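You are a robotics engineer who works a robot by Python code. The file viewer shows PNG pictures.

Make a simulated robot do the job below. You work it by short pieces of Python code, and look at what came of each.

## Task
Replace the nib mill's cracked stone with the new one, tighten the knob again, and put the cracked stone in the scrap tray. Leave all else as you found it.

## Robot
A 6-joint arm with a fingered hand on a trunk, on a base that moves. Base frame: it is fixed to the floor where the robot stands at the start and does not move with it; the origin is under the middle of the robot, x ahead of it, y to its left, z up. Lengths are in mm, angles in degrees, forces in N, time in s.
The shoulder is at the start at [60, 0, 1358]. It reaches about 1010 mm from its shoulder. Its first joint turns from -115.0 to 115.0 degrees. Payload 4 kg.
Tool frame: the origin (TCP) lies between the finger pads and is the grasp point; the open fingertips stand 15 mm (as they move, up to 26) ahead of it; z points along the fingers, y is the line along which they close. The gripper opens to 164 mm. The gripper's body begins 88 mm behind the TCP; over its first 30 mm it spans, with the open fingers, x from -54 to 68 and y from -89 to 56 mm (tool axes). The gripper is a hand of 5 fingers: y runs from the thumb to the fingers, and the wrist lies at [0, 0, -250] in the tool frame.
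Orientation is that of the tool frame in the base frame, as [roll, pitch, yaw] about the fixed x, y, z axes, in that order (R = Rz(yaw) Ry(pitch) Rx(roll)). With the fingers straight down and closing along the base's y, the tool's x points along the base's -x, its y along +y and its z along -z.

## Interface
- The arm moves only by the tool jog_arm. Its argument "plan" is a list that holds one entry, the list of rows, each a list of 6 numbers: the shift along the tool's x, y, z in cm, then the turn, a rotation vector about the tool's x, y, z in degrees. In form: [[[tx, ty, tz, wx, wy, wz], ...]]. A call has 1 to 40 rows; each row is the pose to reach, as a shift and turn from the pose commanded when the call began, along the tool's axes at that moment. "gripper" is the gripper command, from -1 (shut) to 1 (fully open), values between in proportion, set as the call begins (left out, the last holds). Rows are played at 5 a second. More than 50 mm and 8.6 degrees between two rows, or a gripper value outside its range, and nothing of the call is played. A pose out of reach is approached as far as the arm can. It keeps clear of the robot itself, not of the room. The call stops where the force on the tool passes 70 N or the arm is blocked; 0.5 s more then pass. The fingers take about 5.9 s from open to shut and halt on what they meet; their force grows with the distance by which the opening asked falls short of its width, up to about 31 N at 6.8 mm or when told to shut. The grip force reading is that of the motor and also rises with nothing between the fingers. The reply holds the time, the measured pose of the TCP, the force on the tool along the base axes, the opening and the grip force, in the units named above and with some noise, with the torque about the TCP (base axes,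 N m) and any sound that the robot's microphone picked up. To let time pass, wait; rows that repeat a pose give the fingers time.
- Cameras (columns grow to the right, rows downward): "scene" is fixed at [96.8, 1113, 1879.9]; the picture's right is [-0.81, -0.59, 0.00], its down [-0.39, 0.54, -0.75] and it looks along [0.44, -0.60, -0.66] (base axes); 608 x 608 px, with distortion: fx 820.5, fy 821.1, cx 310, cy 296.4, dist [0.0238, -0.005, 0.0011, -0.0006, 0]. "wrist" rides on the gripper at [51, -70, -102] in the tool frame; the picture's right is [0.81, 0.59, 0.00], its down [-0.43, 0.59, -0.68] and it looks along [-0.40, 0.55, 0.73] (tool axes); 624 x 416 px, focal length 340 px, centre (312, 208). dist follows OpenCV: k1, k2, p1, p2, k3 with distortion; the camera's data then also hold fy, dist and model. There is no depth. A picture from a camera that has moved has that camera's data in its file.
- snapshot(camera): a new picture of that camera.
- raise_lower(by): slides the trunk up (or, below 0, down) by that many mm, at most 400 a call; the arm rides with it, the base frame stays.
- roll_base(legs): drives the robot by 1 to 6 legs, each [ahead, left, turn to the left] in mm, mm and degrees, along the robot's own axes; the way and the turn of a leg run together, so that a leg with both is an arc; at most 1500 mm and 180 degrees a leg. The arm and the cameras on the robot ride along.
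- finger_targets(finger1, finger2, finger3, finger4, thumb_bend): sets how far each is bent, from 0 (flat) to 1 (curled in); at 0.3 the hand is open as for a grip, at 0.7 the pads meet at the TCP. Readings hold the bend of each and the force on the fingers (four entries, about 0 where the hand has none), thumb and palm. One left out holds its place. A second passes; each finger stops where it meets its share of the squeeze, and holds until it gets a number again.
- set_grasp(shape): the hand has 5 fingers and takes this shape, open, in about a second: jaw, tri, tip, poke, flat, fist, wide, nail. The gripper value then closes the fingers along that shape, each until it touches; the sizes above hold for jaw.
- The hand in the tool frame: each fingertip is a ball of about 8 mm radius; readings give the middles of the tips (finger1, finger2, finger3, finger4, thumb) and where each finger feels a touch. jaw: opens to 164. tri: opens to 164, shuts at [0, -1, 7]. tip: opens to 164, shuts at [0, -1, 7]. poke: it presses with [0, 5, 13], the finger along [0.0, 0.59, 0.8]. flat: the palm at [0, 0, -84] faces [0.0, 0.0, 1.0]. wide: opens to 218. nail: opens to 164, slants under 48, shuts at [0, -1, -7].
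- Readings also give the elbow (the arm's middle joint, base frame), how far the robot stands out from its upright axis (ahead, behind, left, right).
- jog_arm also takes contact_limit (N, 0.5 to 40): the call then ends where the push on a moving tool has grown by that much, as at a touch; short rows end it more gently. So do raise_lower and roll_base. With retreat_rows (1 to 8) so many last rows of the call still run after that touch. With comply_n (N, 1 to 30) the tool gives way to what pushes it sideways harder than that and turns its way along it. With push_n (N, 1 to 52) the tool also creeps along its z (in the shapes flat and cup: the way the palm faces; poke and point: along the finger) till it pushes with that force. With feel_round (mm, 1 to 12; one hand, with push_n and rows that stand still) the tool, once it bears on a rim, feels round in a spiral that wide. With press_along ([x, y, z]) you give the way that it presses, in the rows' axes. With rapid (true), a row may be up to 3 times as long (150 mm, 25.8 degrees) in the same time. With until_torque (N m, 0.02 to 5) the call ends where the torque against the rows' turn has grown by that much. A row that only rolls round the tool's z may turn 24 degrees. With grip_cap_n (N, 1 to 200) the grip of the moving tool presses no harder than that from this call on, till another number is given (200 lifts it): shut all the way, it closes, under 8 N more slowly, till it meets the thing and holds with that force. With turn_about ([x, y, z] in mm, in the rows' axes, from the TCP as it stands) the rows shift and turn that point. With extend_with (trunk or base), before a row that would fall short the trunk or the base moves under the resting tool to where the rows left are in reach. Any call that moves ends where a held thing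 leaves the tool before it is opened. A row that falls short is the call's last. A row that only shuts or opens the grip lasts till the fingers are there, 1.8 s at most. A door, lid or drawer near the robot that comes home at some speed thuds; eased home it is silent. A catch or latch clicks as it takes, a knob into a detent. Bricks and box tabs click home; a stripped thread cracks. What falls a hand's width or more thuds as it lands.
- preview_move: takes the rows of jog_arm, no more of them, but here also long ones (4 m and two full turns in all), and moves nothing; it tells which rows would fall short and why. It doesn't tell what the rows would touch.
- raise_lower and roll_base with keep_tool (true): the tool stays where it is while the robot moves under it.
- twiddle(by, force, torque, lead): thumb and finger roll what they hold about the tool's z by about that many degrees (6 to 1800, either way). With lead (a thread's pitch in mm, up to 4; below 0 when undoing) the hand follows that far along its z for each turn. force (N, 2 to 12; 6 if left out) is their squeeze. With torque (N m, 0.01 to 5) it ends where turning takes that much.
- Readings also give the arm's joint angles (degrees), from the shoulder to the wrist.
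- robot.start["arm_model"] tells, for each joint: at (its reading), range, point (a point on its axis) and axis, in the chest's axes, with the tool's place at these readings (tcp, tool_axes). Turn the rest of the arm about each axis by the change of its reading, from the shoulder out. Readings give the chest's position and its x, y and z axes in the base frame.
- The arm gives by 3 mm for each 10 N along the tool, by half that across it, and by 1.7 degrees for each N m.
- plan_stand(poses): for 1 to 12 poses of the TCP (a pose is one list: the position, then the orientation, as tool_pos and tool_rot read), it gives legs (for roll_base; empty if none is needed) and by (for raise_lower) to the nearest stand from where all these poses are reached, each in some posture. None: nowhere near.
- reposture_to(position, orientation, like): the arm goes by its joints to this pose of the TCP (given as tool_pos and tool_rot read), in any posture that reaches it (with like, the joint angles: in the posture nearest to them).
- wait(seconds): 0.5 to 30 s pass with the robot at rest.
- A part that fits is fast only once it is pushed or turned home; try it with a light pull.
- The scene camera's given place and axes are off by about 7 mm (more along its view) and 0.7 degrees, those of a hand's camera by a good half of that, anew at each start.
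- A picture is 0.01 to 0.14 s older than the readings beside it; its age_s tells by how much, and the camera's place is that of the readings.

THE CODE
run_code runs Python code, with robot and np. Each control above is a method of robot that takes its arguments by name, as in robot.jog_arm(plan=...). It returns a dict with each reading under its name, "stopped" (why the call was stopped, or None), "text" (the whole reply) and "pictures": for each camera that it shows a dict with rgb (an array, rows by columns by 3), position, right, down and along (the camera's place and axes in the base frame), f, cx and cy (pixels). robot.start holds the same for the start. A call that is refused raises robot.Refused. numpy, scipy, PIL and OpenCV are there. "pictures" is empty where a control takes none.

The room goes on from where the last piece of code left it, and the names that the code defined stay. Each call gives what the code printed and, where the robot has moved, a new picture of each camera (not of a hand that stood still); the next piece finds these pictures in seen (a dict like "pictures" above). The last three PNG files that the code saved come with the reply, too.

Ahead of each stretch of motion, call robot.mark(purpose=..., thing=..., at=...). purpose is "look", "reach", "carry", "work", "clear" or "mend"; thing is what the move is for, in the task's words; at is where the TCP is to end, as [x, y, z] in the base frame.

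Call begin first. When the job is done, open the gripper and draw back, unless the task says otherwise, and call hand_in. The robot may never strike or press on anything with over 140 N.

Request:
begin()

```text
The code runs in /workdir/runs/start0.
time: 0.0
tool_pos: [462.1, -8.4, 1119.4]
tool_rot: [-179.9, -0.1, -180.0]
contact_force: [0.1, -0.8, 1.1]
moment: [0.01, -0.01, 0.01]
opening: 164.1
grip_force: 0.1
shape: jaw
bend: [0.3, 0.3, 0.3, 0.3, 0.3]
finger forces: [0.0, 0.2, 0.1, 0.0, 0.0, 0.1]
fingertips: [[84.9, -28.6, 6.7], [53.3, 72.7, 6.4], [-53.3, 72.4, 7.3], [-84.7, -27.3, 6.5], [0.0, -89.7, 7.0]]
joint angles: [1.3, 17.4, 0.0, 128.6, 0.0, 34.0, -91.3]
elbow: [203.0, -4.6, 1684.3]
trunk travel left (down, up): [-886.0, 104.0]
robot x, y, heading: [-2.0, 2.1, -0.1]
stands out: [559.0, 308.0, 308.0, 308.0]
chest position: [1.1, 0.5, 1357.4]
chest axes: [[1.0, 0.0, -0.0011], [0.0, 1.0, -0.0008], [0.0011, 0.0008, 1.0]]
at 0 s; pictures: scene, wrist
```

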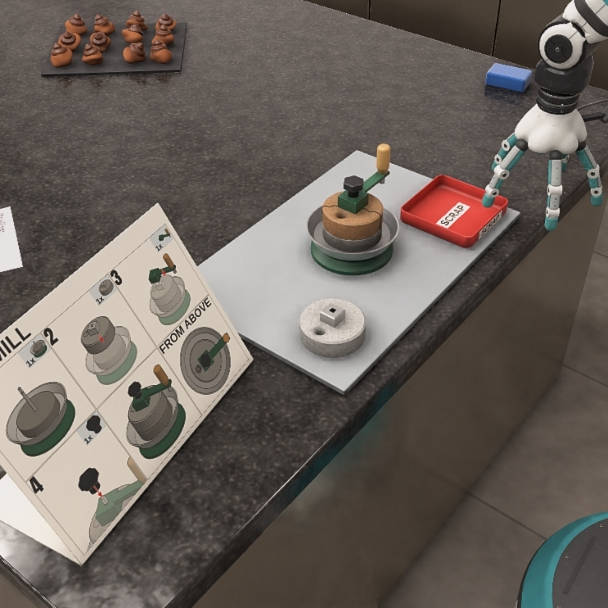

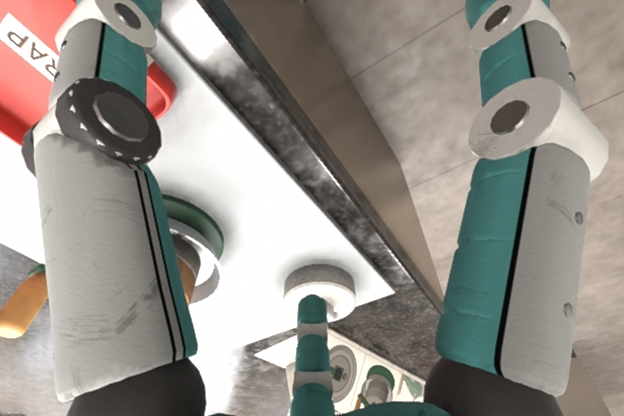

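```python
from PIL import Image
import cv2
st=robot.start
print(st.keys())
for k,v in st['pictures'].items():
    print(k,{a:b for a,b in v.items() if a!='rgb'})
print(st['arm_model'])
def crop(img,box,s,name):
    im=Image.fromarray(img).crop(box)
    im=im.resize((im.width*s,im.height*s),Image.BICUBIC); im.save(name)
sc=st['pictures']['scene']['rgb']
crop(sc,(0,190,270,570),3,'a.png')
crop(sc,(280,130,440,380),4,'b.png')
```

```text
dict_keys(['stopped', 'text', 'time', 'tool_pos', 'tool_rot', 'contact_force', 'moment', 'opening', 'grip_force', 'shape', 'bend', 'finger forces', 'fingertips', 'joint angles', 'elbow', 'trunk travel left (down, up)', 'robot x, y, heading', 'stands out', 'chest position', 'chest axes', 'pictures', 'arm_model'])
scene {'position': array([  96.8, 1113. , 1879.9]), 'right': array([-0.8075, -0.5899,  0.    ]), 'down': array([-0.3913,  0.5357, -0.7483]), 'along': array([ 0.4414, -0.6042, -0.6634]), 'f': 820.5, 'cx': 310.0, 'cy': 296.4, 'fy': 821.1, 'dist': array([ 0.0238, -0.005 ,  0.0011, -0.0006,  0.    ]), 'model': 'radial', 'age_s': 0.067}
wrist {'position': array([ 412.1,  -78.8, 1220.7]), 'right': array([-0.8086,  0.5882, -0.    ]), 'down': array([0.4334, 0.5958, 0.6761]), 'along': array([ 0.3977,  0.5468, -0.7368]), 'f': 340.4, 'cx': 312.0, 'cy': 208.0, 'age_s': 0.042}
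{'at': [1.29, 17.4, 0.0, 128.56, -0.01, 34.04, -91.29], 'range': [[-112.0, 112.0], [-18.0, 155.0], [0.0, 0.0], [2.0, 147.0], [-164.0, 164.0], [-81.0, 81.0], [-172.0, 172.0]], 'point': [[58.6, -1.0, -99.6], [58.5, -1.1, 0.4], [90.0, -1.9, 101.4], [200.7, -4.6, 325.5], [305.5, -6.9, 240.3], [459.6, -10.2, 12.6], [459.7, -10.1, -57.4]], 'axis': [[0.0011, 0.0008, -1.0], [0.0226, 0.9997, 0.0008], [0.0, 0.0, 0.0], [0.0226, 0.9997, 0.0008], [0.5606, -0.012, -0.828], [0.0225, 0.9997, 0.0008], [0.0012, 0.0007, -1.0]], 'slides': [False, False, False, False, False, False, False], 'tcp': [459.9, -10.0, -237.4], 'tool_axes': [[-1.0, -0.0001, -0.0012], [-0.0001, 1.0, 0.0007], [0.0012, 0.0007, -1.0]]}
at 0 s; pictures: a.png, b.png
```

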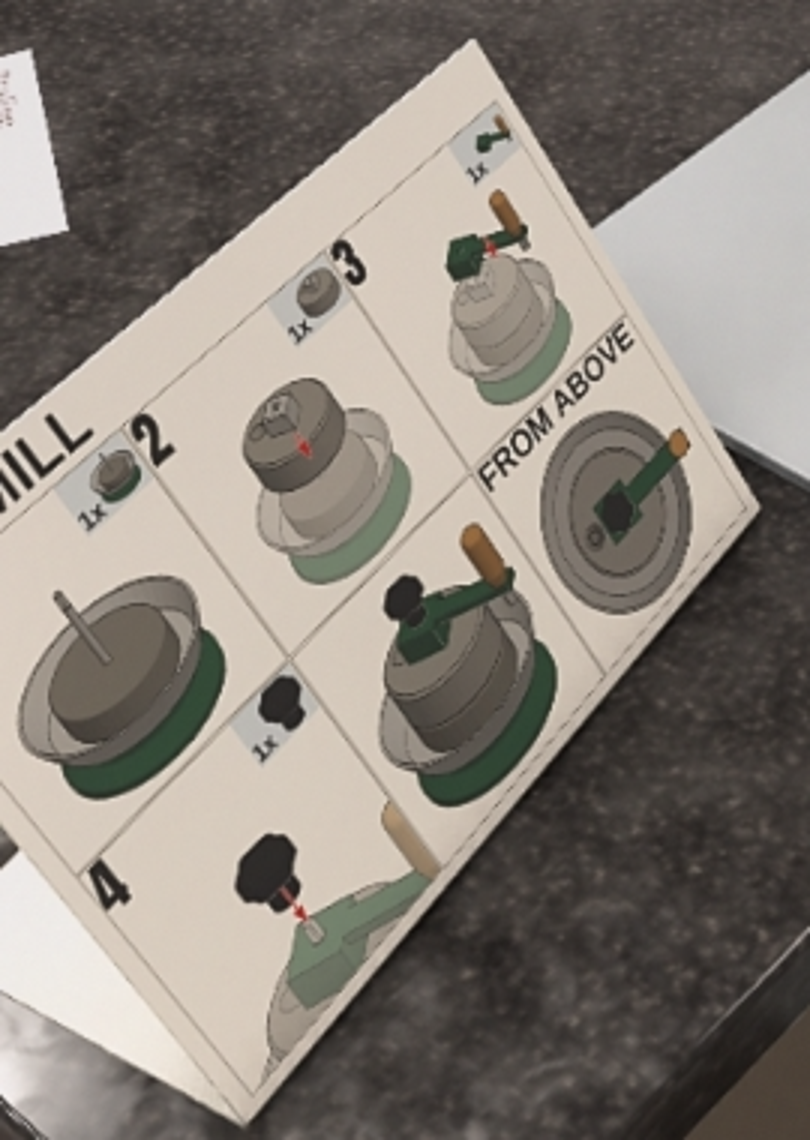

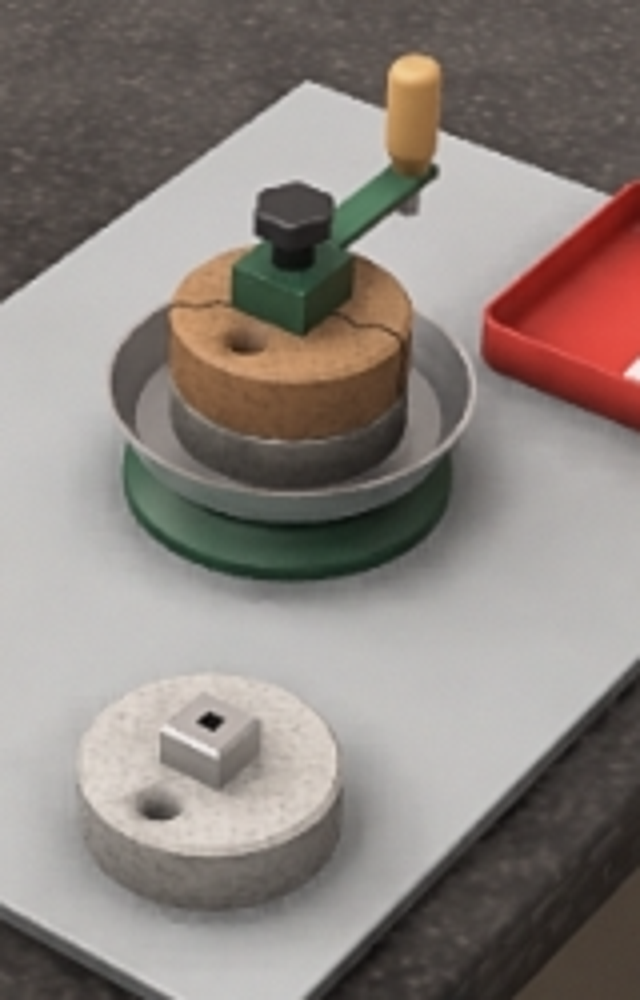

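```python
from scipy.spatial.transform import Rotation as Rot
from scipy.optimize import least_squares
def snap(cam,n=6):
    ims=[];ps=[]
    for i in range(n):
        p=robot.snapshot(camera=cam)['pictures'][cam]; ims.append(p['rgb'].astype(float)); ps.append(p)
    p=dict(p); p['rgb']=np.clip(np.mean(ims,0)+.5,0,255).astype(np.uint8)
    for k in ('position','right','down','along'):
        p[k]=np.mean([q[k] for q in ps],0)
    return p
def KD(c):
    K=np.array([[c['f'],0,c['cx']],[0,c.get('fy',c['f']),c['cy']],[0,0,1.]]); return K,np.array(c.get('dist',np.zeros(5)),float)
def Rc(c): return np.array([c['right'],c['down'],c['along']],float)
def ray(c,uv):
    K,D=KD(c); x=cv2.undistortPoints(np.array([[uv]],float),K,D)[0,0]
    d=Rc(c).T@np.array([x[0],x[1],1]); return np.array(c['position'],float),d/np.linalg.norm(d)
def proj(c,P):
    P=np.atleast_2d(np.array(P,float)); K,D=KD(c)
    X=(P-c['position'])@Rc(c).T
    return cv2.projectPoints(X,np.zeros(3),np.zeros(3),K,D)[0][:,0]
def onz(c,uv,z):
    o,d=ray(c,uv); return o+d*(z-o[2])/d[2]
def tri(obs):
    A=np.zeros((3,3));b=np.zeros(3);rs=[ray(c,uv) for c,uv in obs]
    for o,d in rs:
        M=np.eye(3)-np.outer(d,d);A+=M;b+=M@o
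    P=np.linalg.solve(A,b)
    return P,[round(float(np.linalg.norm(np.cross(P-o,d))),1) for o,d in rs]
from PIL import ImageDraw
def view(c,box,s,name,lines=(),grid=0,gamma=1):
    img=c['rgb']
    if gamma!=1: img=(255*(img/255.)**gamma).astype(np.uint8)
    im=Image.fromarray(img).crop(box); im=im.resize((im.width*s,im.height*s),Image.BICUBIC)
    d=ImageDraw.Draw(im)
    if grid:
        for x in range((box[0]//grid+1)*grid,box[2],grid):
            X=(x-box[0]+.5)*s; d.line([(X,0),(X,8)],fill=(255,255,0)); d.text((X+2,8),str(x),fill=(255,255,0))
            for y in range((box[1]//grid+1)*grid,box[3],grid):
                Y=(y-box[1]+.5)*s; d.line([(X-2,Y),(X+2,Y)],fill=(0,255,255)); d.line([(X,Y-2),(X,Y+2)],fill=(0,255,255))
        for y in range((box[1]//grid+1)*grid,box[3],grid):
            Y=(y-box[1]+.5)*s; d.text((2,Y-5),str(y),fill=(255,255,0))
    for L in lines:
        uv=(proj(c,L)-np.array(box[:2])+.5)*s
        if len(uv)==1:
            x,y=uv[0]; d.ellipse([x-3,y-3,x+3,y+3],outline=(255,0,255))
        else: d.line([tuple(q) for q in uv],fill=(255,0,255))
    im.save(name)
np.set_printoptions(precision=2,suppress=True)
S0=snap('scene',10); W0=snap('wrist',6)
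view(S0,(295,135,415,285),8,'a.png',grid=10)
view(S0,(290,285,380,400),8,'b.png',grid=10)
view(W0,(140,170,420,416),4,'c.png',grid=20,gamma=2)
print(robot.snapshot(camera='scene')['text'])
```

```text
taken
at 0 s; pictures: a.png, b.png, c.png
```

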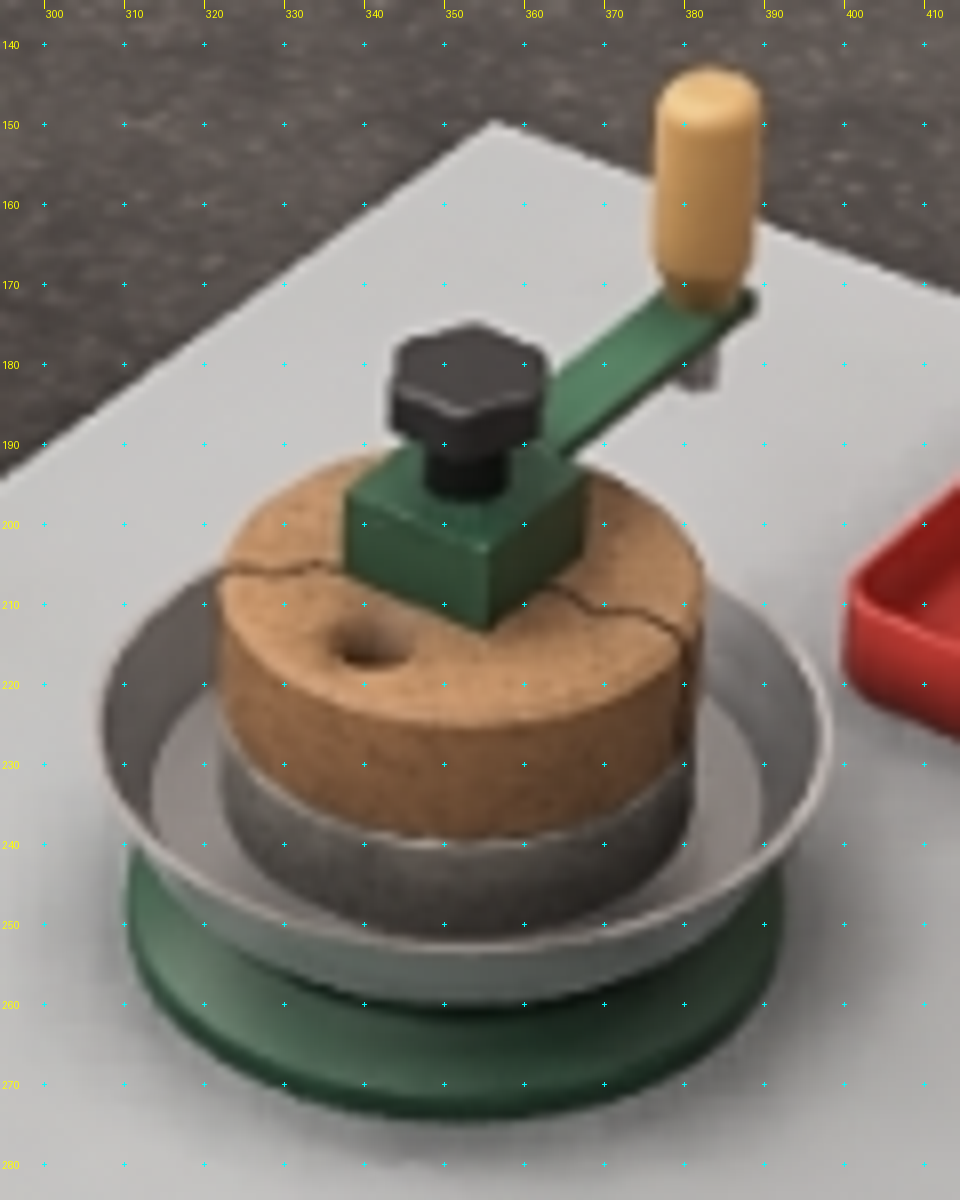

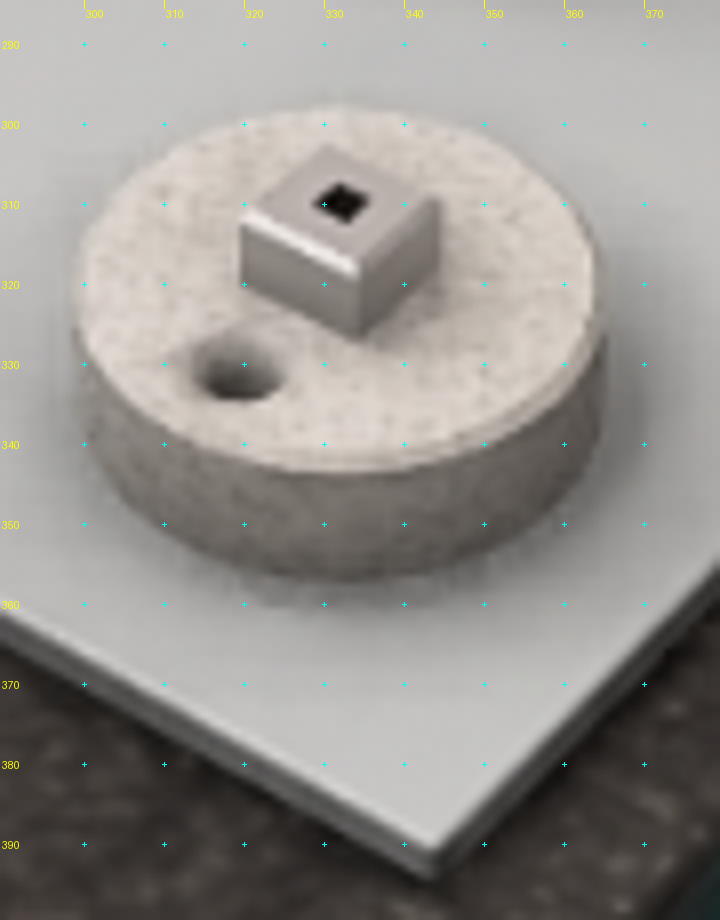

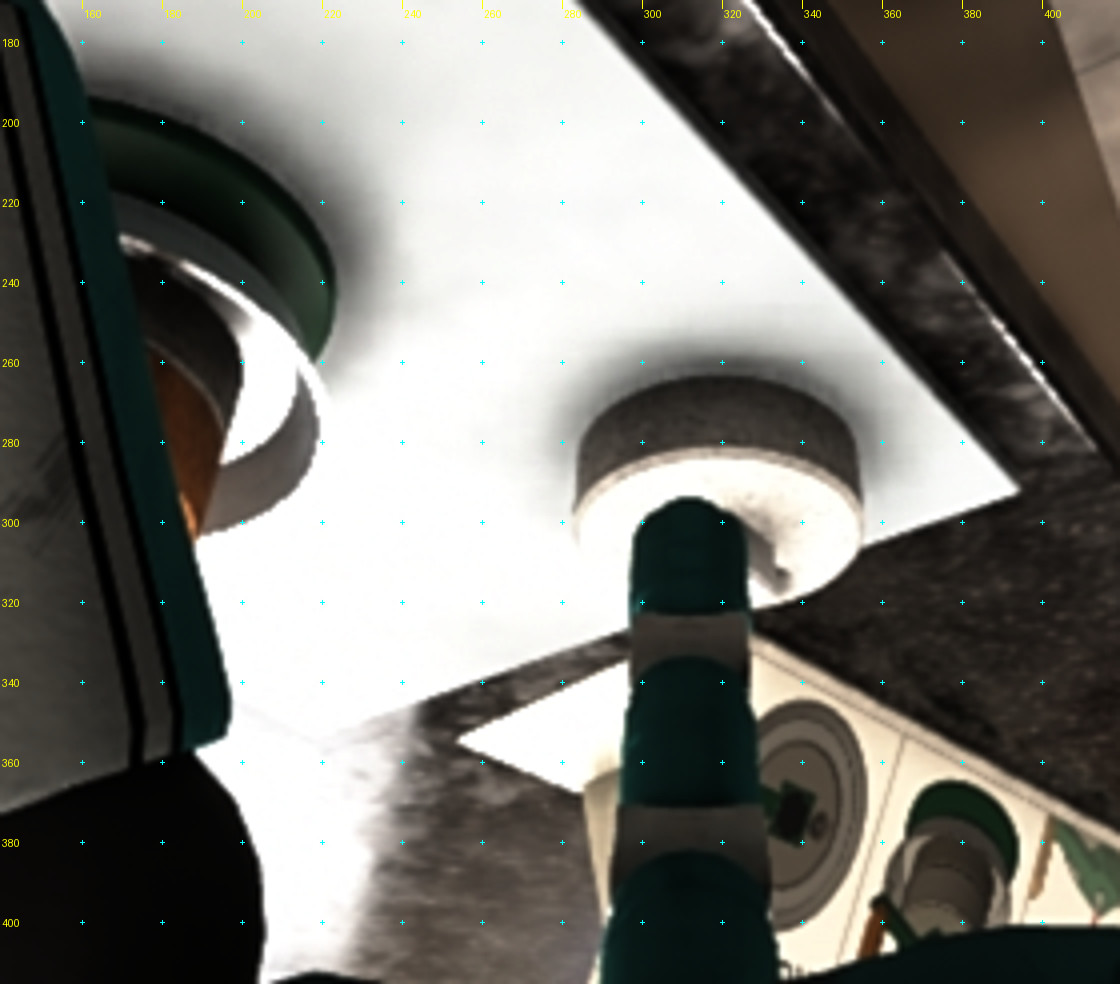

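```python
print(tri([(S0,(343.3,390.3)),(W0,(394.5,292))]))
print(tri([(S0,(331.5,320)),(W0,(319,302))]))
def Rt(r): return Rot.from_euler('xyz',r['tool_rot'],degrees=True).as_matrix()
def tips(r): return np.array(r['fingertips'])@Rt(r).T+np.array(r['tool_pos'])
view(S0,(460,130,608,250),7,'a.png',lines=[[t] for t in tips(st)],grid=10)
view(W0,(0,0,312,416),3,'b.png',lines=[[t] for t in tips(st)],grid=20)
view(S0,(390,165,530,260),7,'c.png',grid=10)
print(proj(S0,tips(st)),proj(W0,tips(st)))
```

```text
(array([574.9 , 375.73, 908.57]), [5.5, 5.5])
(array([660.3 , 284.2 , 942.96]), [3.5, 3.5])
[[589.96 202.38]
 [545.36 225.83]
 [483.6  202.99]
 [494.14 168.95]
 [555.9  168.86]] [[515.37 -35.06]
 [501.13 231.91]
 [312.8  304.08]
 [130.39 232.11]
 [113.96 -32.79]]
at 0 s; pictures: a.png, b.png, c.png
```

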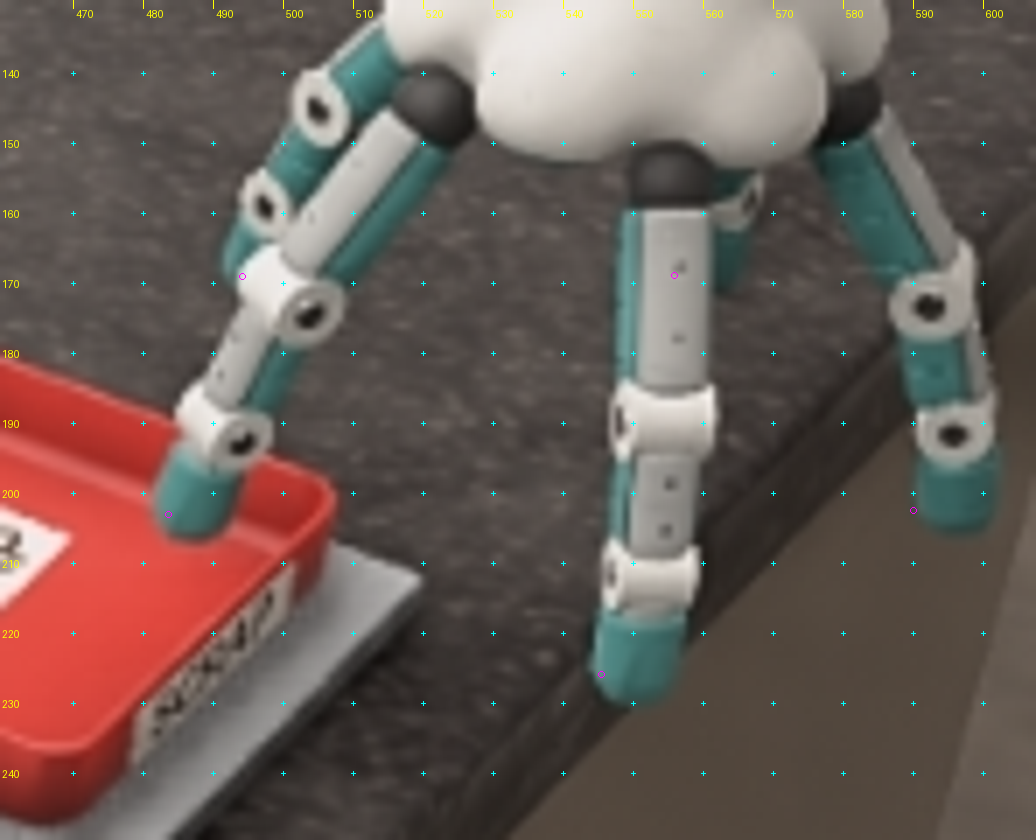

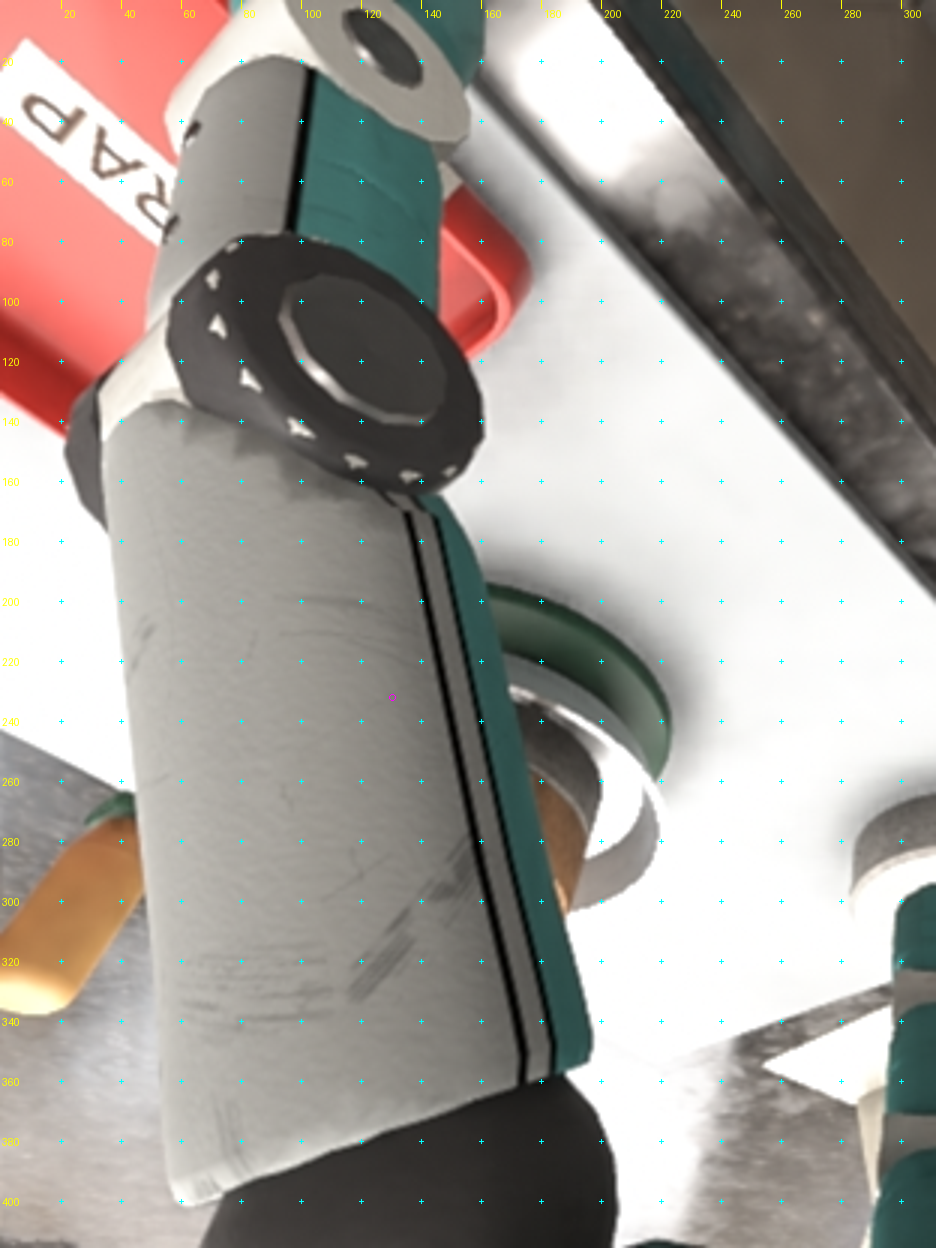

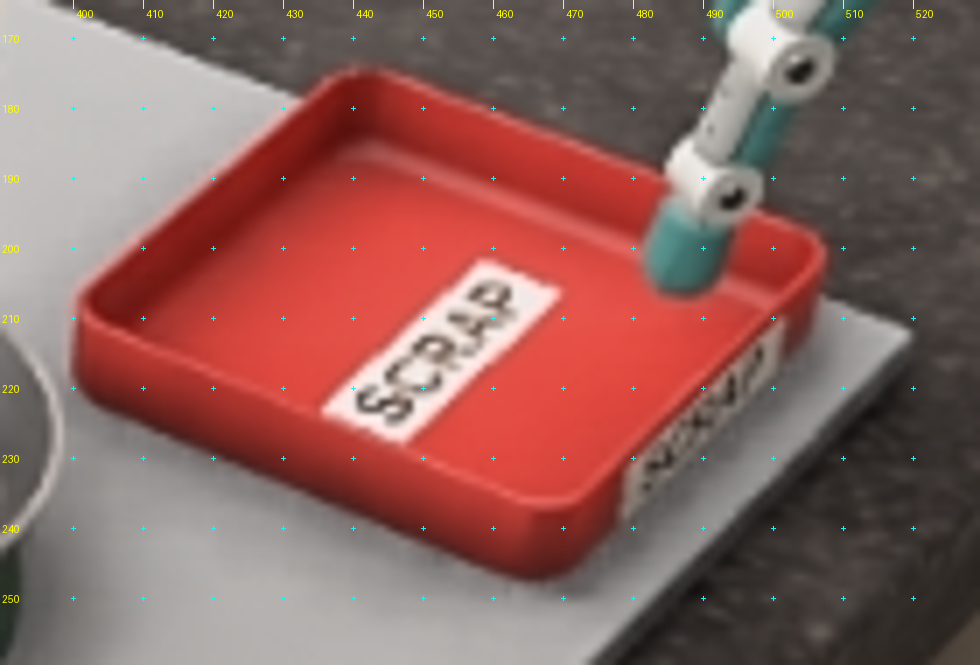

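```python
def corrS(c,p):
    d=dict(c); R=Rot.from_rotvec(np.radians(p[3:6])).as_matrix()
    M=R@Rc(c); d['right'],d['down'],d['along']=M
    d['position']=np.array(c['position'])+Rc(c).T@p[:3]; return d
pts={'matc':[('S',S0,(343.3,390.3)),('W',W0,(394.5,292))],
     'lab':[('S',S0,(469.8,206)),('W',W0,(8,12.5))],
     'htop':[('S',S0,(383,146.7)),('W',W0,(6,331))]}
known=[('S',S0,(596.3,200.7),tips(st)[0]),('S',S0,(550.3,225.1),tips(st)[1]),('S',S0,(487,201.8),tips(st)[2]),('W',W0,(311.8,307.8),tips(st)[2])]
def BA():
    names=list(pts); X0=np.concatenate([np.zeros(12)]+[tri([(c,uv) for _,c,uv in pts[n]])[0] for n in names])
    def res(x):
        r=[x[:3]/np.array([4,4,8]),x[3:6]/.5,x[6:9]/np.array([2.5,2.5,4]),x[9:12]/.3]
        C=lambda t,c: corrS(c,x[:6] if t=='S' else x[6:12])
        for i,n in enumerate(names):
            for t,c,uv in pts[n]: r.append((proj(C(t,c),x[12+3*i:15+3*i])[0]-uv)/(0.6 if t=='S' else 1.2))
        for t,c,uv,P in known: r.append((proj(C(t,c),P)[0]-uv)/(0.8 if t=='S' else 2))
        return np.concatenate(r)
    s=least_squares(res,X0); print(s.cost,s.x[:12]); 
    for i,n in enumerate(names): print(n,s.x[12+3*i:15+3*i])
    return s.x
x=BA(); pS,pW=x[:6],x[6:12]
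S=corrS(S0,pS); W=corrS(W0,pW)
def circ(c,r,n=90):
    a=np.linspace(0,2*np.pi,n); return np.array(c)+np.c_[r*np.cos(a),r*np.sin(a),0*a]
zm=x[14]
for n,uv in dict(c1=(343.3,390.3),c2=(519.5,212),c3=(356,149.5)).items(): print(n,onz(S,uv,zm))
def fitc(c,uvs,z):
    P=np.array([onz(c,uv,z) for uv in uvs])
    s=least_squares(lambda q:np.linalg.norm(P[:,:2]-q[:2],axis=1)-q[2],[*P[:,:2].mean(0),40]); return s.x
print('newstone bottom',fitc(S,[(300,338),(305,346.5),(315,353.7),(332,357.2),(350,353.7),(360,346),(364.5,338)],zm), fitc(W,[(285,281),(290,272.5),(300,266.5),(319,263.3),(340,267.7),(350,275),(353.5,282)],zm))
print('base bottom',fitc(S,[(310.3,250),(313,259.3),(320,266.5),(335,272.8),(351,274.6),(370,271.8),(382,265.8),(390,257),(392.3,250)],zm),fitc(W,[(163,193.5),(180,197),(200,207),(215,221.5),(222.5,236),(223,248)],zm))
```

```text
4.423031671465292 [ 0.44 -0.92  9.38  0.02  0.25 -0.19  0.46 -2.29 -3.92 -0.19 -0.05  0.08]
matc [576.41 377.74 906.07]
lab [ 645.03 -169.56  916.44]
htop [ 764.17  -17.22 1084.99]
c1 [575.99 377.93 906.07]
c2 [ 560.16 -222.53  906.07]
c3 [ 957.74 -228.09  906.07]
newstone bottom [663.45 283.99  54.97] [666.27 290.77  54.34]
base bottom [768.91  72.77  78.14] [767.41  75.72  76.33]
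at 0 s; pictures: none, as the robot has not moved
```

```python
def fitaxis(c,uvs,xy):
    s=least_squares(lambda q:[np.linalg.norm(onz(c,uv,q[0])[:2]-xy)-q[1] for uv in uvs],[980,40]); return s.x,s.fun
ax=np.array([768.9,72.8])
print('stone top',fitaxis(S,[(322,208),(326,199),(338,191.8),(368,193),(378,199.5),(382.5,208),(378,216),(368,222.3),(352,225.3),(338,223.2),(327,217)],ax))
print('stone bot',fitaxis(S,[(322.3,225),(328,233),(338,238),(352,239.8),(366,237.5),(377,231),(381,225)],ax))
print('rim',fitaxis(S,[(306.8,225),(310,214),(320,205.6),(384,206.5),(394,215),(398.3,226),(394,238),(380,249),(352,254),(330,250),(314,240)],ax))
def zat(c,uv,xy):
    o,d=ray(c,uv); t=(np.array(xy)-o[:2])@d[:2]/(d[:2]@d[:2]); return o+d*t
print('knob top',zat(S,(353.2,180.5),ax))
zk=zat(S,(353.2,180.5),ax)[2]
for uv in [(344.5,177.5),(353.5,174.6),(362.3,178.2),(362,183.7),(352.5,186.3),(343.7,183.3)]: print(onz(S,uv,zk))
print('hub top',zat(S,(352.7,194.7),ax)); zh=zat(S,(352.7,194.7),ax)[2]
for uv in [(337.7,196),(355.3,202.5),(367.8,193.5)]: print(onz(S,uv,zh))
p=onz(S,(355.3,202.5),zh); print('hub bottom',zat(S,(355.3,213.3),p[:2]))
for uv in [(363.2,181),(377,171),(365,190.5),(389,171.5),(382.2,171)]: print('arm',onz(S,uv,zh))
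p=onz(S,(382.2,171),zh); print('handle top',zat(S,(383,146.7),p[:2]), zat(S,(381.5,182),p[:2]))
ns=np.array([663.5,284])
print('new top',fitaxis(S,[(298.5,322),(303,310),(315,300.7),(331,297.5),(348,300.5),(360,310),(365,322),(360,333.5),(348,341),(332,343.7),(315,340.7),(303,332)],ns))
zb=zat(S,(332,309.7),ns);print(zb)
for uv in [(319.5,311),(330.5,302.5),(344.6,309.5),(334.3,319),(328.5,309.7),(331.8,307.1),(335.7,309.5),(332.7,312.3)]: print(onz(S,uv,zb[2]))
for uv in [(399,208),(440,172),(511,199),(468,240)]: print('tray',onz(S,uv,zm+28))
```

```text
stone top (array([1001.52,   54.74]), array([-0.09, -1.01,  0.29,  0.42, -0.12,  1.  , -1.11, -0.95,  0.56,
        0.89,  0.13]))
stone bot (array([968.7 ,  54.89]), array([-0.01,  0.76,  0.83, -0.14, -0.84, -0.88,  0.28]))
rim (array([961.37,  85.57]), array([-2.91, -1.29, -0.91,  1.45,  1.63,  1.53,  0.74,  1.78,  0.94,
       -0.34, -2.63]))
knob top [ 768.33   72.43 1059.3 ]
[ 786.31   73.55 1059.3 ]
[ 778.49   56.38 1059.3 ]
[ 759.25   56.85 1059.3 ]
[ 750.03   71.75 1059.3 ]
[ 759.11   88.33 1059.3 ]
[ 777.02   89.62 1059.3 ]
hub top [ 768.33   72.43 1028.91]
[ 787.94   91.6  1028.91]
[ 750.98   89.9  1028.91]
[ 748.32   53.35 1028.91]
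hub bottom [ 750.36   89.5  1005.35]
arm [ 777.34   24.47 1028.91]
arm [ 774.84  -18.6  1028.91]
arm [ 757.68   48.33 1028.91]
arm [ 755.7   -30.26 1028.91]
arm [ 766.94  -24.28 1028.91]
handle top [ 768.07  -23.61 1081.15] [ 766.96  -24.27 1004.41]
new top (array([937.76,  55.56]), array([ 0.84, -0.54,  0.73,  1.01,  0.51, -2.3 , -1.13, -0.48, -0.33,
        0.04,  1.01,  0.64]))
[664.14 284.44 961.19]
[678.97 299.07 961.19]
[676.33 271.41 961.19]
[647.61 271.88 961.19]
[648.27 300.55 961.19]
[668.81 287.82 961.19]
[668.06 279.43 961.19]
[659.48 280.47 961.19]
[659.59 288.93 961.19]
tray [743.92 -58.74 934.07]
tray [ 742.18 -217.92  934.07]
tray [ 579.72 -214.64  934.07]
tray [585.73 -46.43 934.07]
at 0 s; pictures: none, as the robot has not moved
```

```python
R0=np.diag([-1.,1,-1])
def Rphi(phi): return R0@Rot.from_euler('z',phi,degrees=True).as_matrix()
def rpy(phi): return Rot.from_matrix(Rphi(phi)).as_euler('xyz',degrees=True).tolist()
print(robot.plan_stand(poses=[[768,73,1060]+rpy(238),[768,73,1150]+rpy(0),[768,73,995]+rpy(180),[664,285,930]+rpy(180),[663,-134,930]+rpy(180),[610,175,935]+rpy(0)])['text'])
last=st; cur={'p':np.array(st['tool_pos'],float),'phi':0.}
def G(o): return float(np.clip(o/82.-1,-1,1))
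def show(r,full=False):
    keys=['stopped','time','tool_pos','tool_rot','contact_force','moment','opening','grip_force','bend','finger forces','fingertips','joint angles']
    if full: print(r['text'])
    else: print({k:r.get(k) for k in keys})
def rows_for(path):
    R=Rphi(cur['phi'])
    return [[*(R.T@(np.array(q[:3])-cur['p'])/10).tolist(),0.,0.,float(q[3]-cur['phi'])] for q in path]
def mkpath(wps,v=30,w=7.5,blend=25,ease=True):
    # wps: list of [x,y,z,phi]; rounded corners, eased ends
    P=[np.array([*cur['p'],cur['phi']],float)]+[np.array(q,float) for q in wps]
    D=[P[0]]
    for i in range(1,len(P)-1):
        a,b,c=P[i-1],P[i],P[i+1]
        la,lc=np.linalg.norm((a-b)[:3]),np.linalg.norm((c-b)[:3])
        bl=blend[i-1] if hasattr(blend,'__len__') else blend
        A=b+(a-b)*min(.5,bl/max(la,1e-6)); C=b+(c-b)*min(.5,bl/max(lc,1e-6))
        for t in np.linspace(0,1,12): D.append((1-t)**2*A+2*t*(1-t)*b+t*t*C)
    D.append(P[-1]); D=np.array(D); d=np.diff(D,axis=0)
    s=np.r_[0,np.cumsum(np.maximum(np.linalg.norm(d[:,:3],axis=1)/v,abs(d[:,3])/w)+1e-9)]
    n=int(np.ceil(s[-1]-1e-6))
    wts=np.ones(max(n,1))
    if ease and n>=2: wts=np.r_[.5,np.ones(n-1),.5]
    u=np.cumsum(wts)/wts.sum()*s[-1]
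    return np.array([np.interp(u,s,D[:,k]) for k in range(4)]).T
def phi_of(r,near):
    M=R0.T@Rt(r); a=np.degrees(np.arctan2(M[1,0],M[0,0])); return near+(a-near+180)%360-180
def play(path,full=False,**kw):
    global last
    r=robot.jog_arm(plan=[rows_for(path)],**kw); last=r
    if r['stopped'] or 'push_n' in kw or 'comply_n' in kw:
        j=r['joint angles']; cur['p']=np.array(r['tool_pos'],float); cur['phi']=phi_of(r,j[0]+j[6]+90)
    else:
        cur['p']=np.array(path[-1][:3],float); cur['phi']=float(path[-1][3])
    show(r,full); return r
def go(wps,v=30,w=7.5,blend=25,hold=0,ease=True,**kw):
    p=mkpath(wps,v,w,blend,ease)
    if hold: p=np.r_[p,[p[-1]]*hold]
    return play(p,**kw)
def stay(n=1,**kw): return play([[*cur['p'],cur['phi']]]*n,**kw)
print(robot.preview_move(plan=[rows_for(mkpath([[615,32,1140,50],[768,73,1125,238]],w=8))])['text'])
robot.mark(purpose='reach',thing='knob',at=[768,73,1066])
r=go([[615,32,1140,50]],gripper=G(70),full=True)
W1=snap('wrist',4); S1=snap('scene',4); r1=r
```

```text
legs: [[150.0, 0.0, 0.0]]
by: 0.0
every row is in reach
fingertips at the last pose, as now bent (base frame): [[836.0, 15.0, 1119.0], [733.0, -11.0, 1119.0], [677.0, 79.0, 1119.0], [746.0, 159.0, 1119.0], [843.0, 120.0, 1119.0]]
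time: 2.7
tool_pos: [615.6, 33.1, 1139.8]
tool_rot: [-179.7, -0.2, 130.2]
contact_force: [0.8, -0.4, -0.1]
moment: [-0.01, 0.0, 0.01]
opening: 71.9
grip_force: 0.1
shape: jaw
bend: [0.53, 0.53, 0.53, 0.53, 0.52]
finger forces: [0.1, 0.0, 0.0, 0.0, 0.0, 0.0]
fingertips: [[40.8, -13.5, 6.3], [24.6, 34.7, 6.3], [-25.1, 35.2, 6.2], [-41.5, -13.3, 6.4], [-0.1, -42.6, 5.7]]
joint angles: [-3.3, 33.5, 0.0, 98.2, 0.2, 48.5, -37.1]
elbow: [287.7, 11.9, 1632.1]
joints allow a turn about the tool's z of: [210.0, -130.0]
trunk travel left (down, up): [-886.0, 104.0]
robot x, y, heading: [-2.0, 2.1, -0.1]
stands out: [696.0, 308.0, 308.0, 308.0]
chest position: [1.6, 1.5, 1356.7]
chest axes: [[1.0, 0.0, -0.0017], [0.0, 1.0, -0.001], [0.0017, 0.001, 1.0]]
at 3 s; pictures: scene, wrist
```

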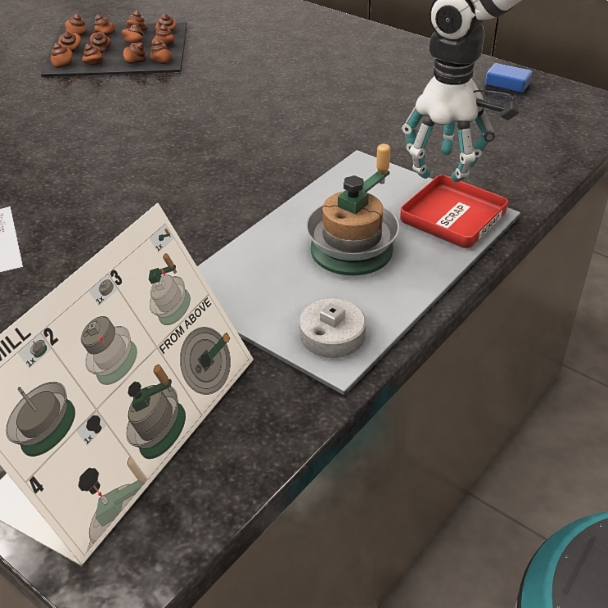

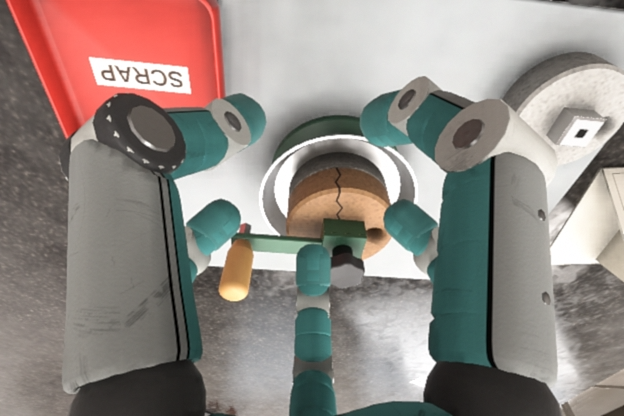

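```python
for q in [[768,73,1060,50],[768,73,1150,50],[768,73,990,50],[664,285,925,50],[664,285,1100,50],[663,-134,930,50],[610,175,935,50]]:
    print(q,robot.preview_move(plan=[rows_for([q])])['text'].split('\n')[0])
view(W1,(200,100,430,320),5,'a.png',grid=20)
view(W1,(490,40,624,180),7,'b.png',grid=10)
view(W1,(0,0,260,150),4,'c.png',grid=20)
```

```text
[768, 73, 1060, 50] every row is in reach
[768, 73, 1150, 50] every row is in reach
[768, 73, 990, 50] every row is in reach
[664, 285, 925, 50] every row is in reach
[664, 285, 1100, 50] every row is in reach
[663, -134, 930, 50] every row is in reach
[610, 175, 935, 50] every row is in reach
at 3 s; pictures: scene, wrist, a.png, b.png, c.png
```

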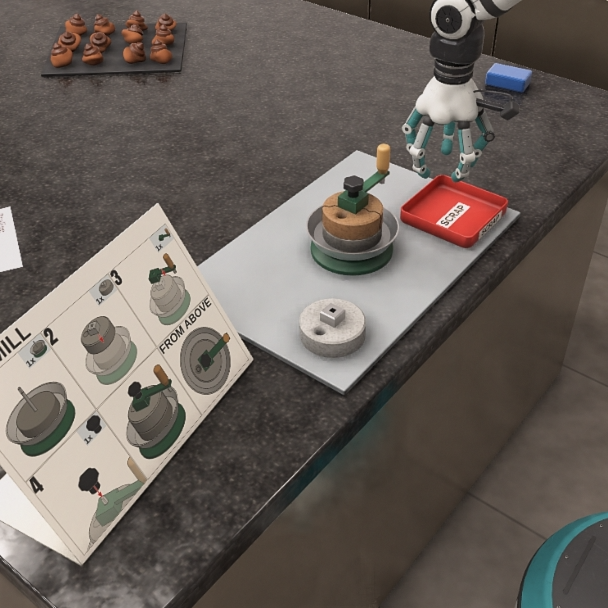

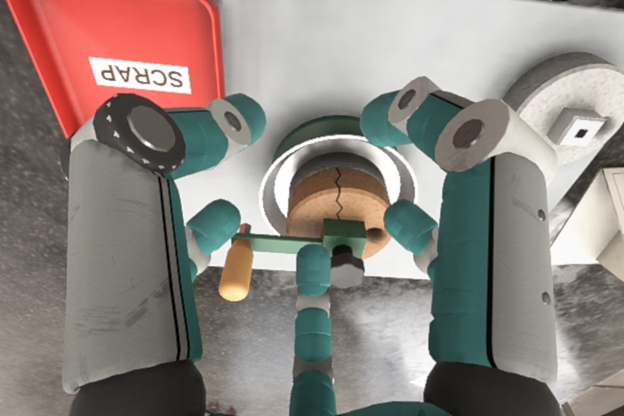

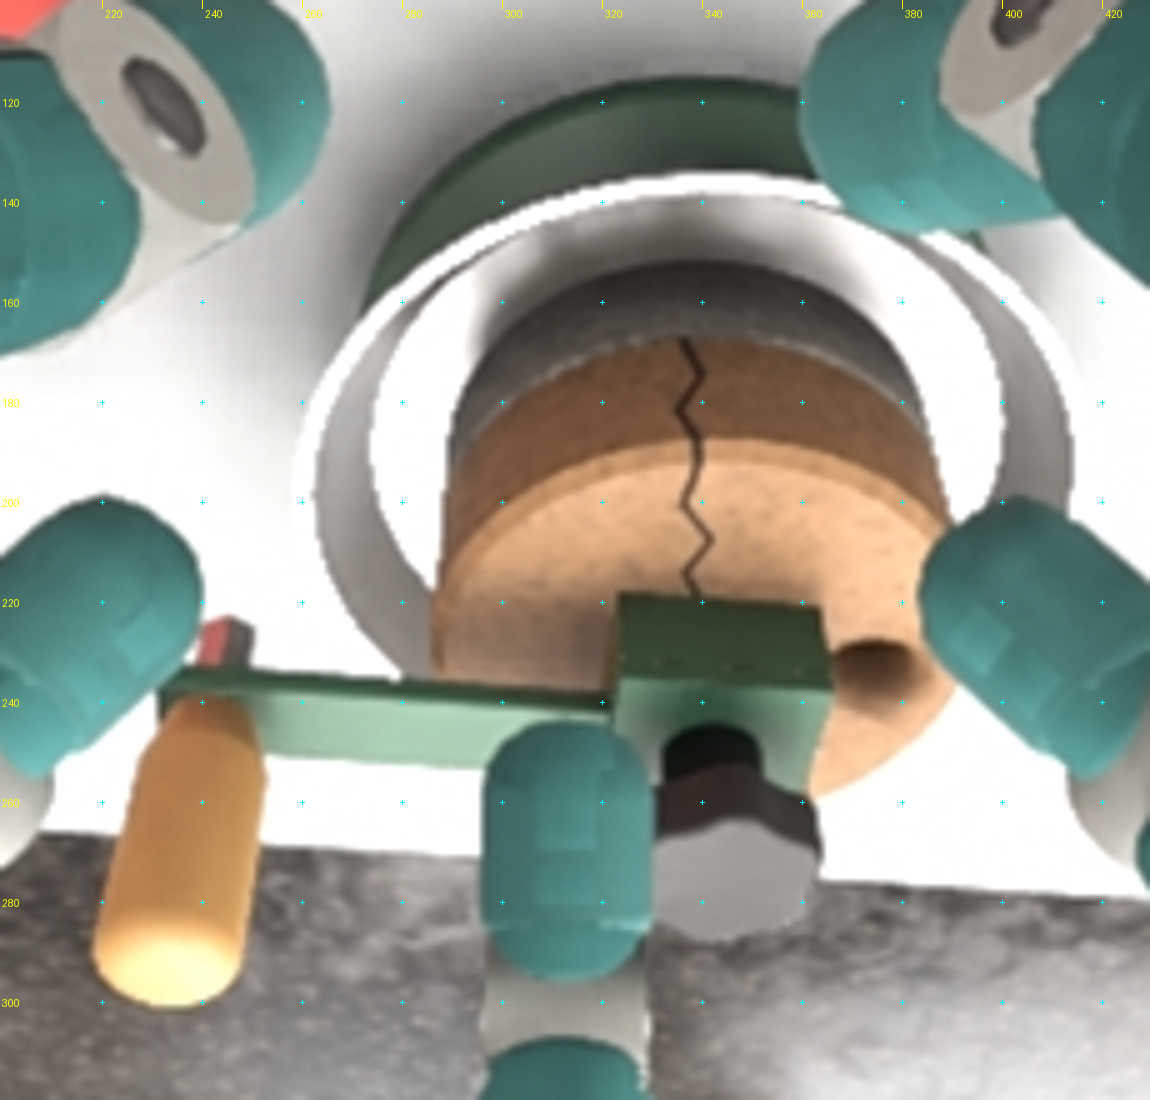

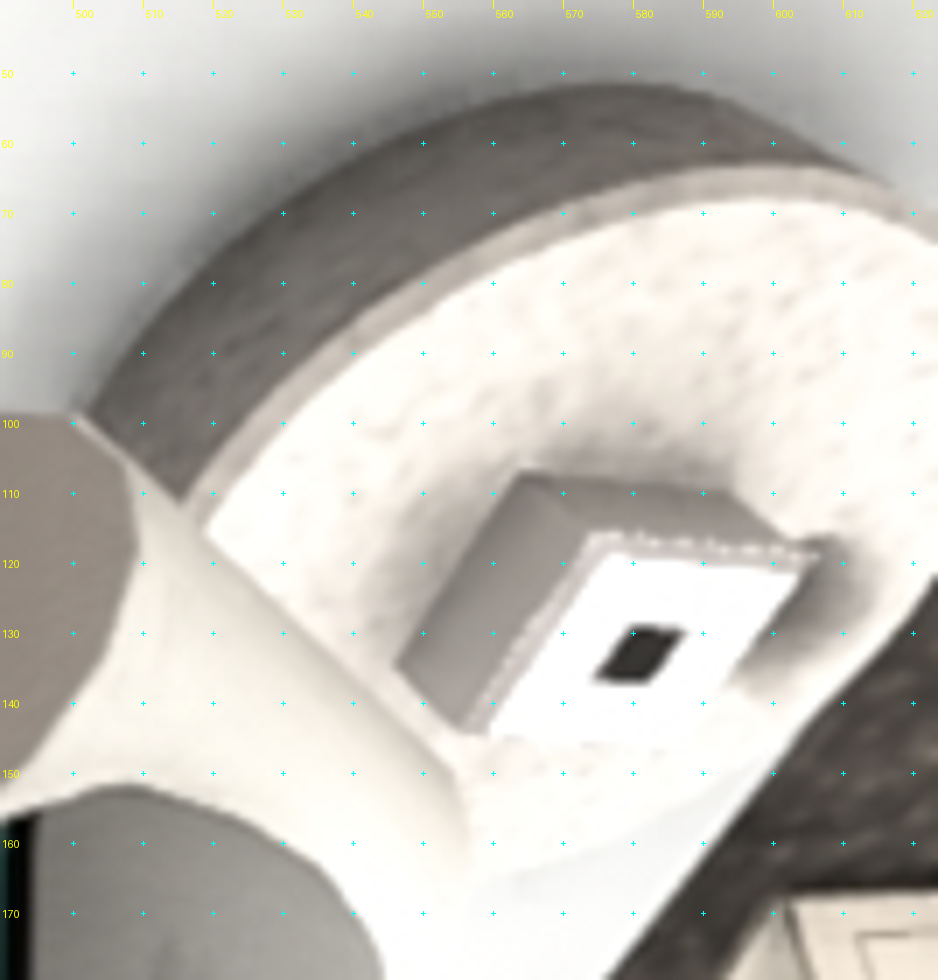

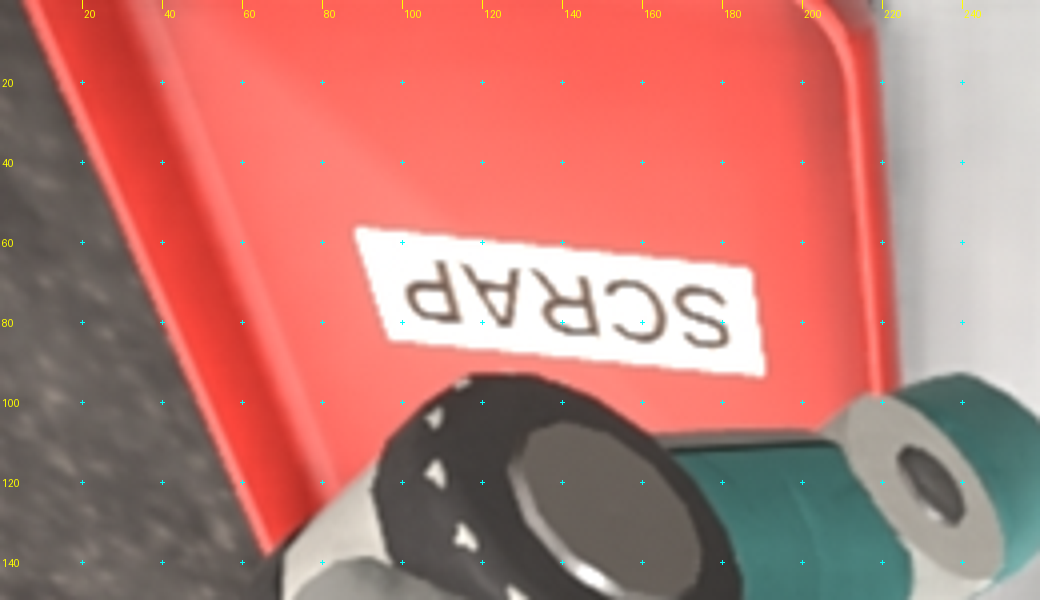

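```python
pts['lab'].append(('W',W1,(88,56)))
pts['lab2']=[('S',S0,(458.3,201.5)),('W',W1,(96.7,84))]
pts['htop'].append(('W',W1,(233,293.5)))
pts['ktop']=[('S',S0,(353.1,180.5)),('W',W1,(345.5,275.5))]
pts['hubA']=[('S',S0,(355.3,202.5)),('W',W1,(366,237))]
pts['hubB']=[('S',S0,(367.8,193.5)),('W',W1,(323,234.7))]
pts['hubAb']=[('S',S0,(355.3,213.3)),('W',W1,(363.7,220.7))]
pts['nhole']=[('S',S0,(332.1,309.7)),('W',W1,(581,133))]
pts['nb1']=[('S',S0,(334.3,327.2)),('W',W1,(593.5,109.7))]
pts['nb2']=[('S',S0,(344.7,317.7)),('W',W1,(563.7,106.7))]
known+= [('W',W1,(313,260),tips(r1)[2])]
x=BA(); pS,pW=x[:6],x[6:12]
```

```text
7.752348967330327 [-0.9  -0.45 11.27 -0.05  0.18 -0.34  0.4  -3.82 -6.9  -0.19 -0.03  0.05]
matc [576.92 376.96 906.58]
lab [ 645.14 -173.15  915.22]
htop [ 764.63  -19.86 1085.34]
lab2 [ 672.94 -176.49  912.58]
ktop [ 766.12   74.35 1062.08]
hubA [ 747.67   92.82 1032.28]
hubB [ 747.51   53.38 1030.72]
hubAb [ 747.06   93.27 1010.22]
nhole [662.36 286.55 965.49]
nb1 [647.48 301.45 945.91]
nb2 [646.89 272.18 945.32]
at 3 s; pictures: none, as the robot has not moved
```

```python
r=go([[760,72,1122,225],[766.5,73.5,1102,238]],w=8.3,full=True)
W2=snap('wrist',4); S2=snap('scene',4); r2=r
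view(W2,(200,0,430,220),5,'a.png',grid=20)
view(S2,(295,105,415,255),8,'b.png',grid=10)
```

```text
time: 8.1
tool_pos: [765.8, 72.2, 1100.8]
tool_rot: [179.8, -0.1, -58.1]
contact_force: [0.6, -0.4, 0.3]
moment: [0.02, 0.03, 0.0]
opening: 72.0
grip_force: 0.0
shape: jaw
bend: [0.53, 0.53, 0.53, 0.53, 0.52]
finger forces: [0.1, 0.0, 0.0, 0.0, 0.0, 0.1]
fingertips: [[40.8, -13.5, 6.3], [24.6, 34.7, 6.3], [-25.1, 35.2, 6.2], [-41.5, -13.3, 6.4], [-0.1, -42.6, 5.7]]
joint angles: [-5.8, 61.0, 0.0, 55.0, -0.1, 64.1, 153.9]
elbow: [385.4, 32.4, 1494.8]
joints allow a turn about the tool's z of: [10.0, -320.0]
trunk travel left (down, up): [-886.0, 104.0]
robot x, y, heading: [-2.0, 2.1, -0.1]
stands out: [884.0, 308.0, 308.0, 308.0]
chest position: [1.9, 1.8, 1359.2]
chest axes: [[1.0, 0.0, -0.0022], [0.0, 1.0, -0.0012], [0.0022, 0.0012, 1.0]]
at 8 s; pictures: scene, wrist, a.png, b.png
```

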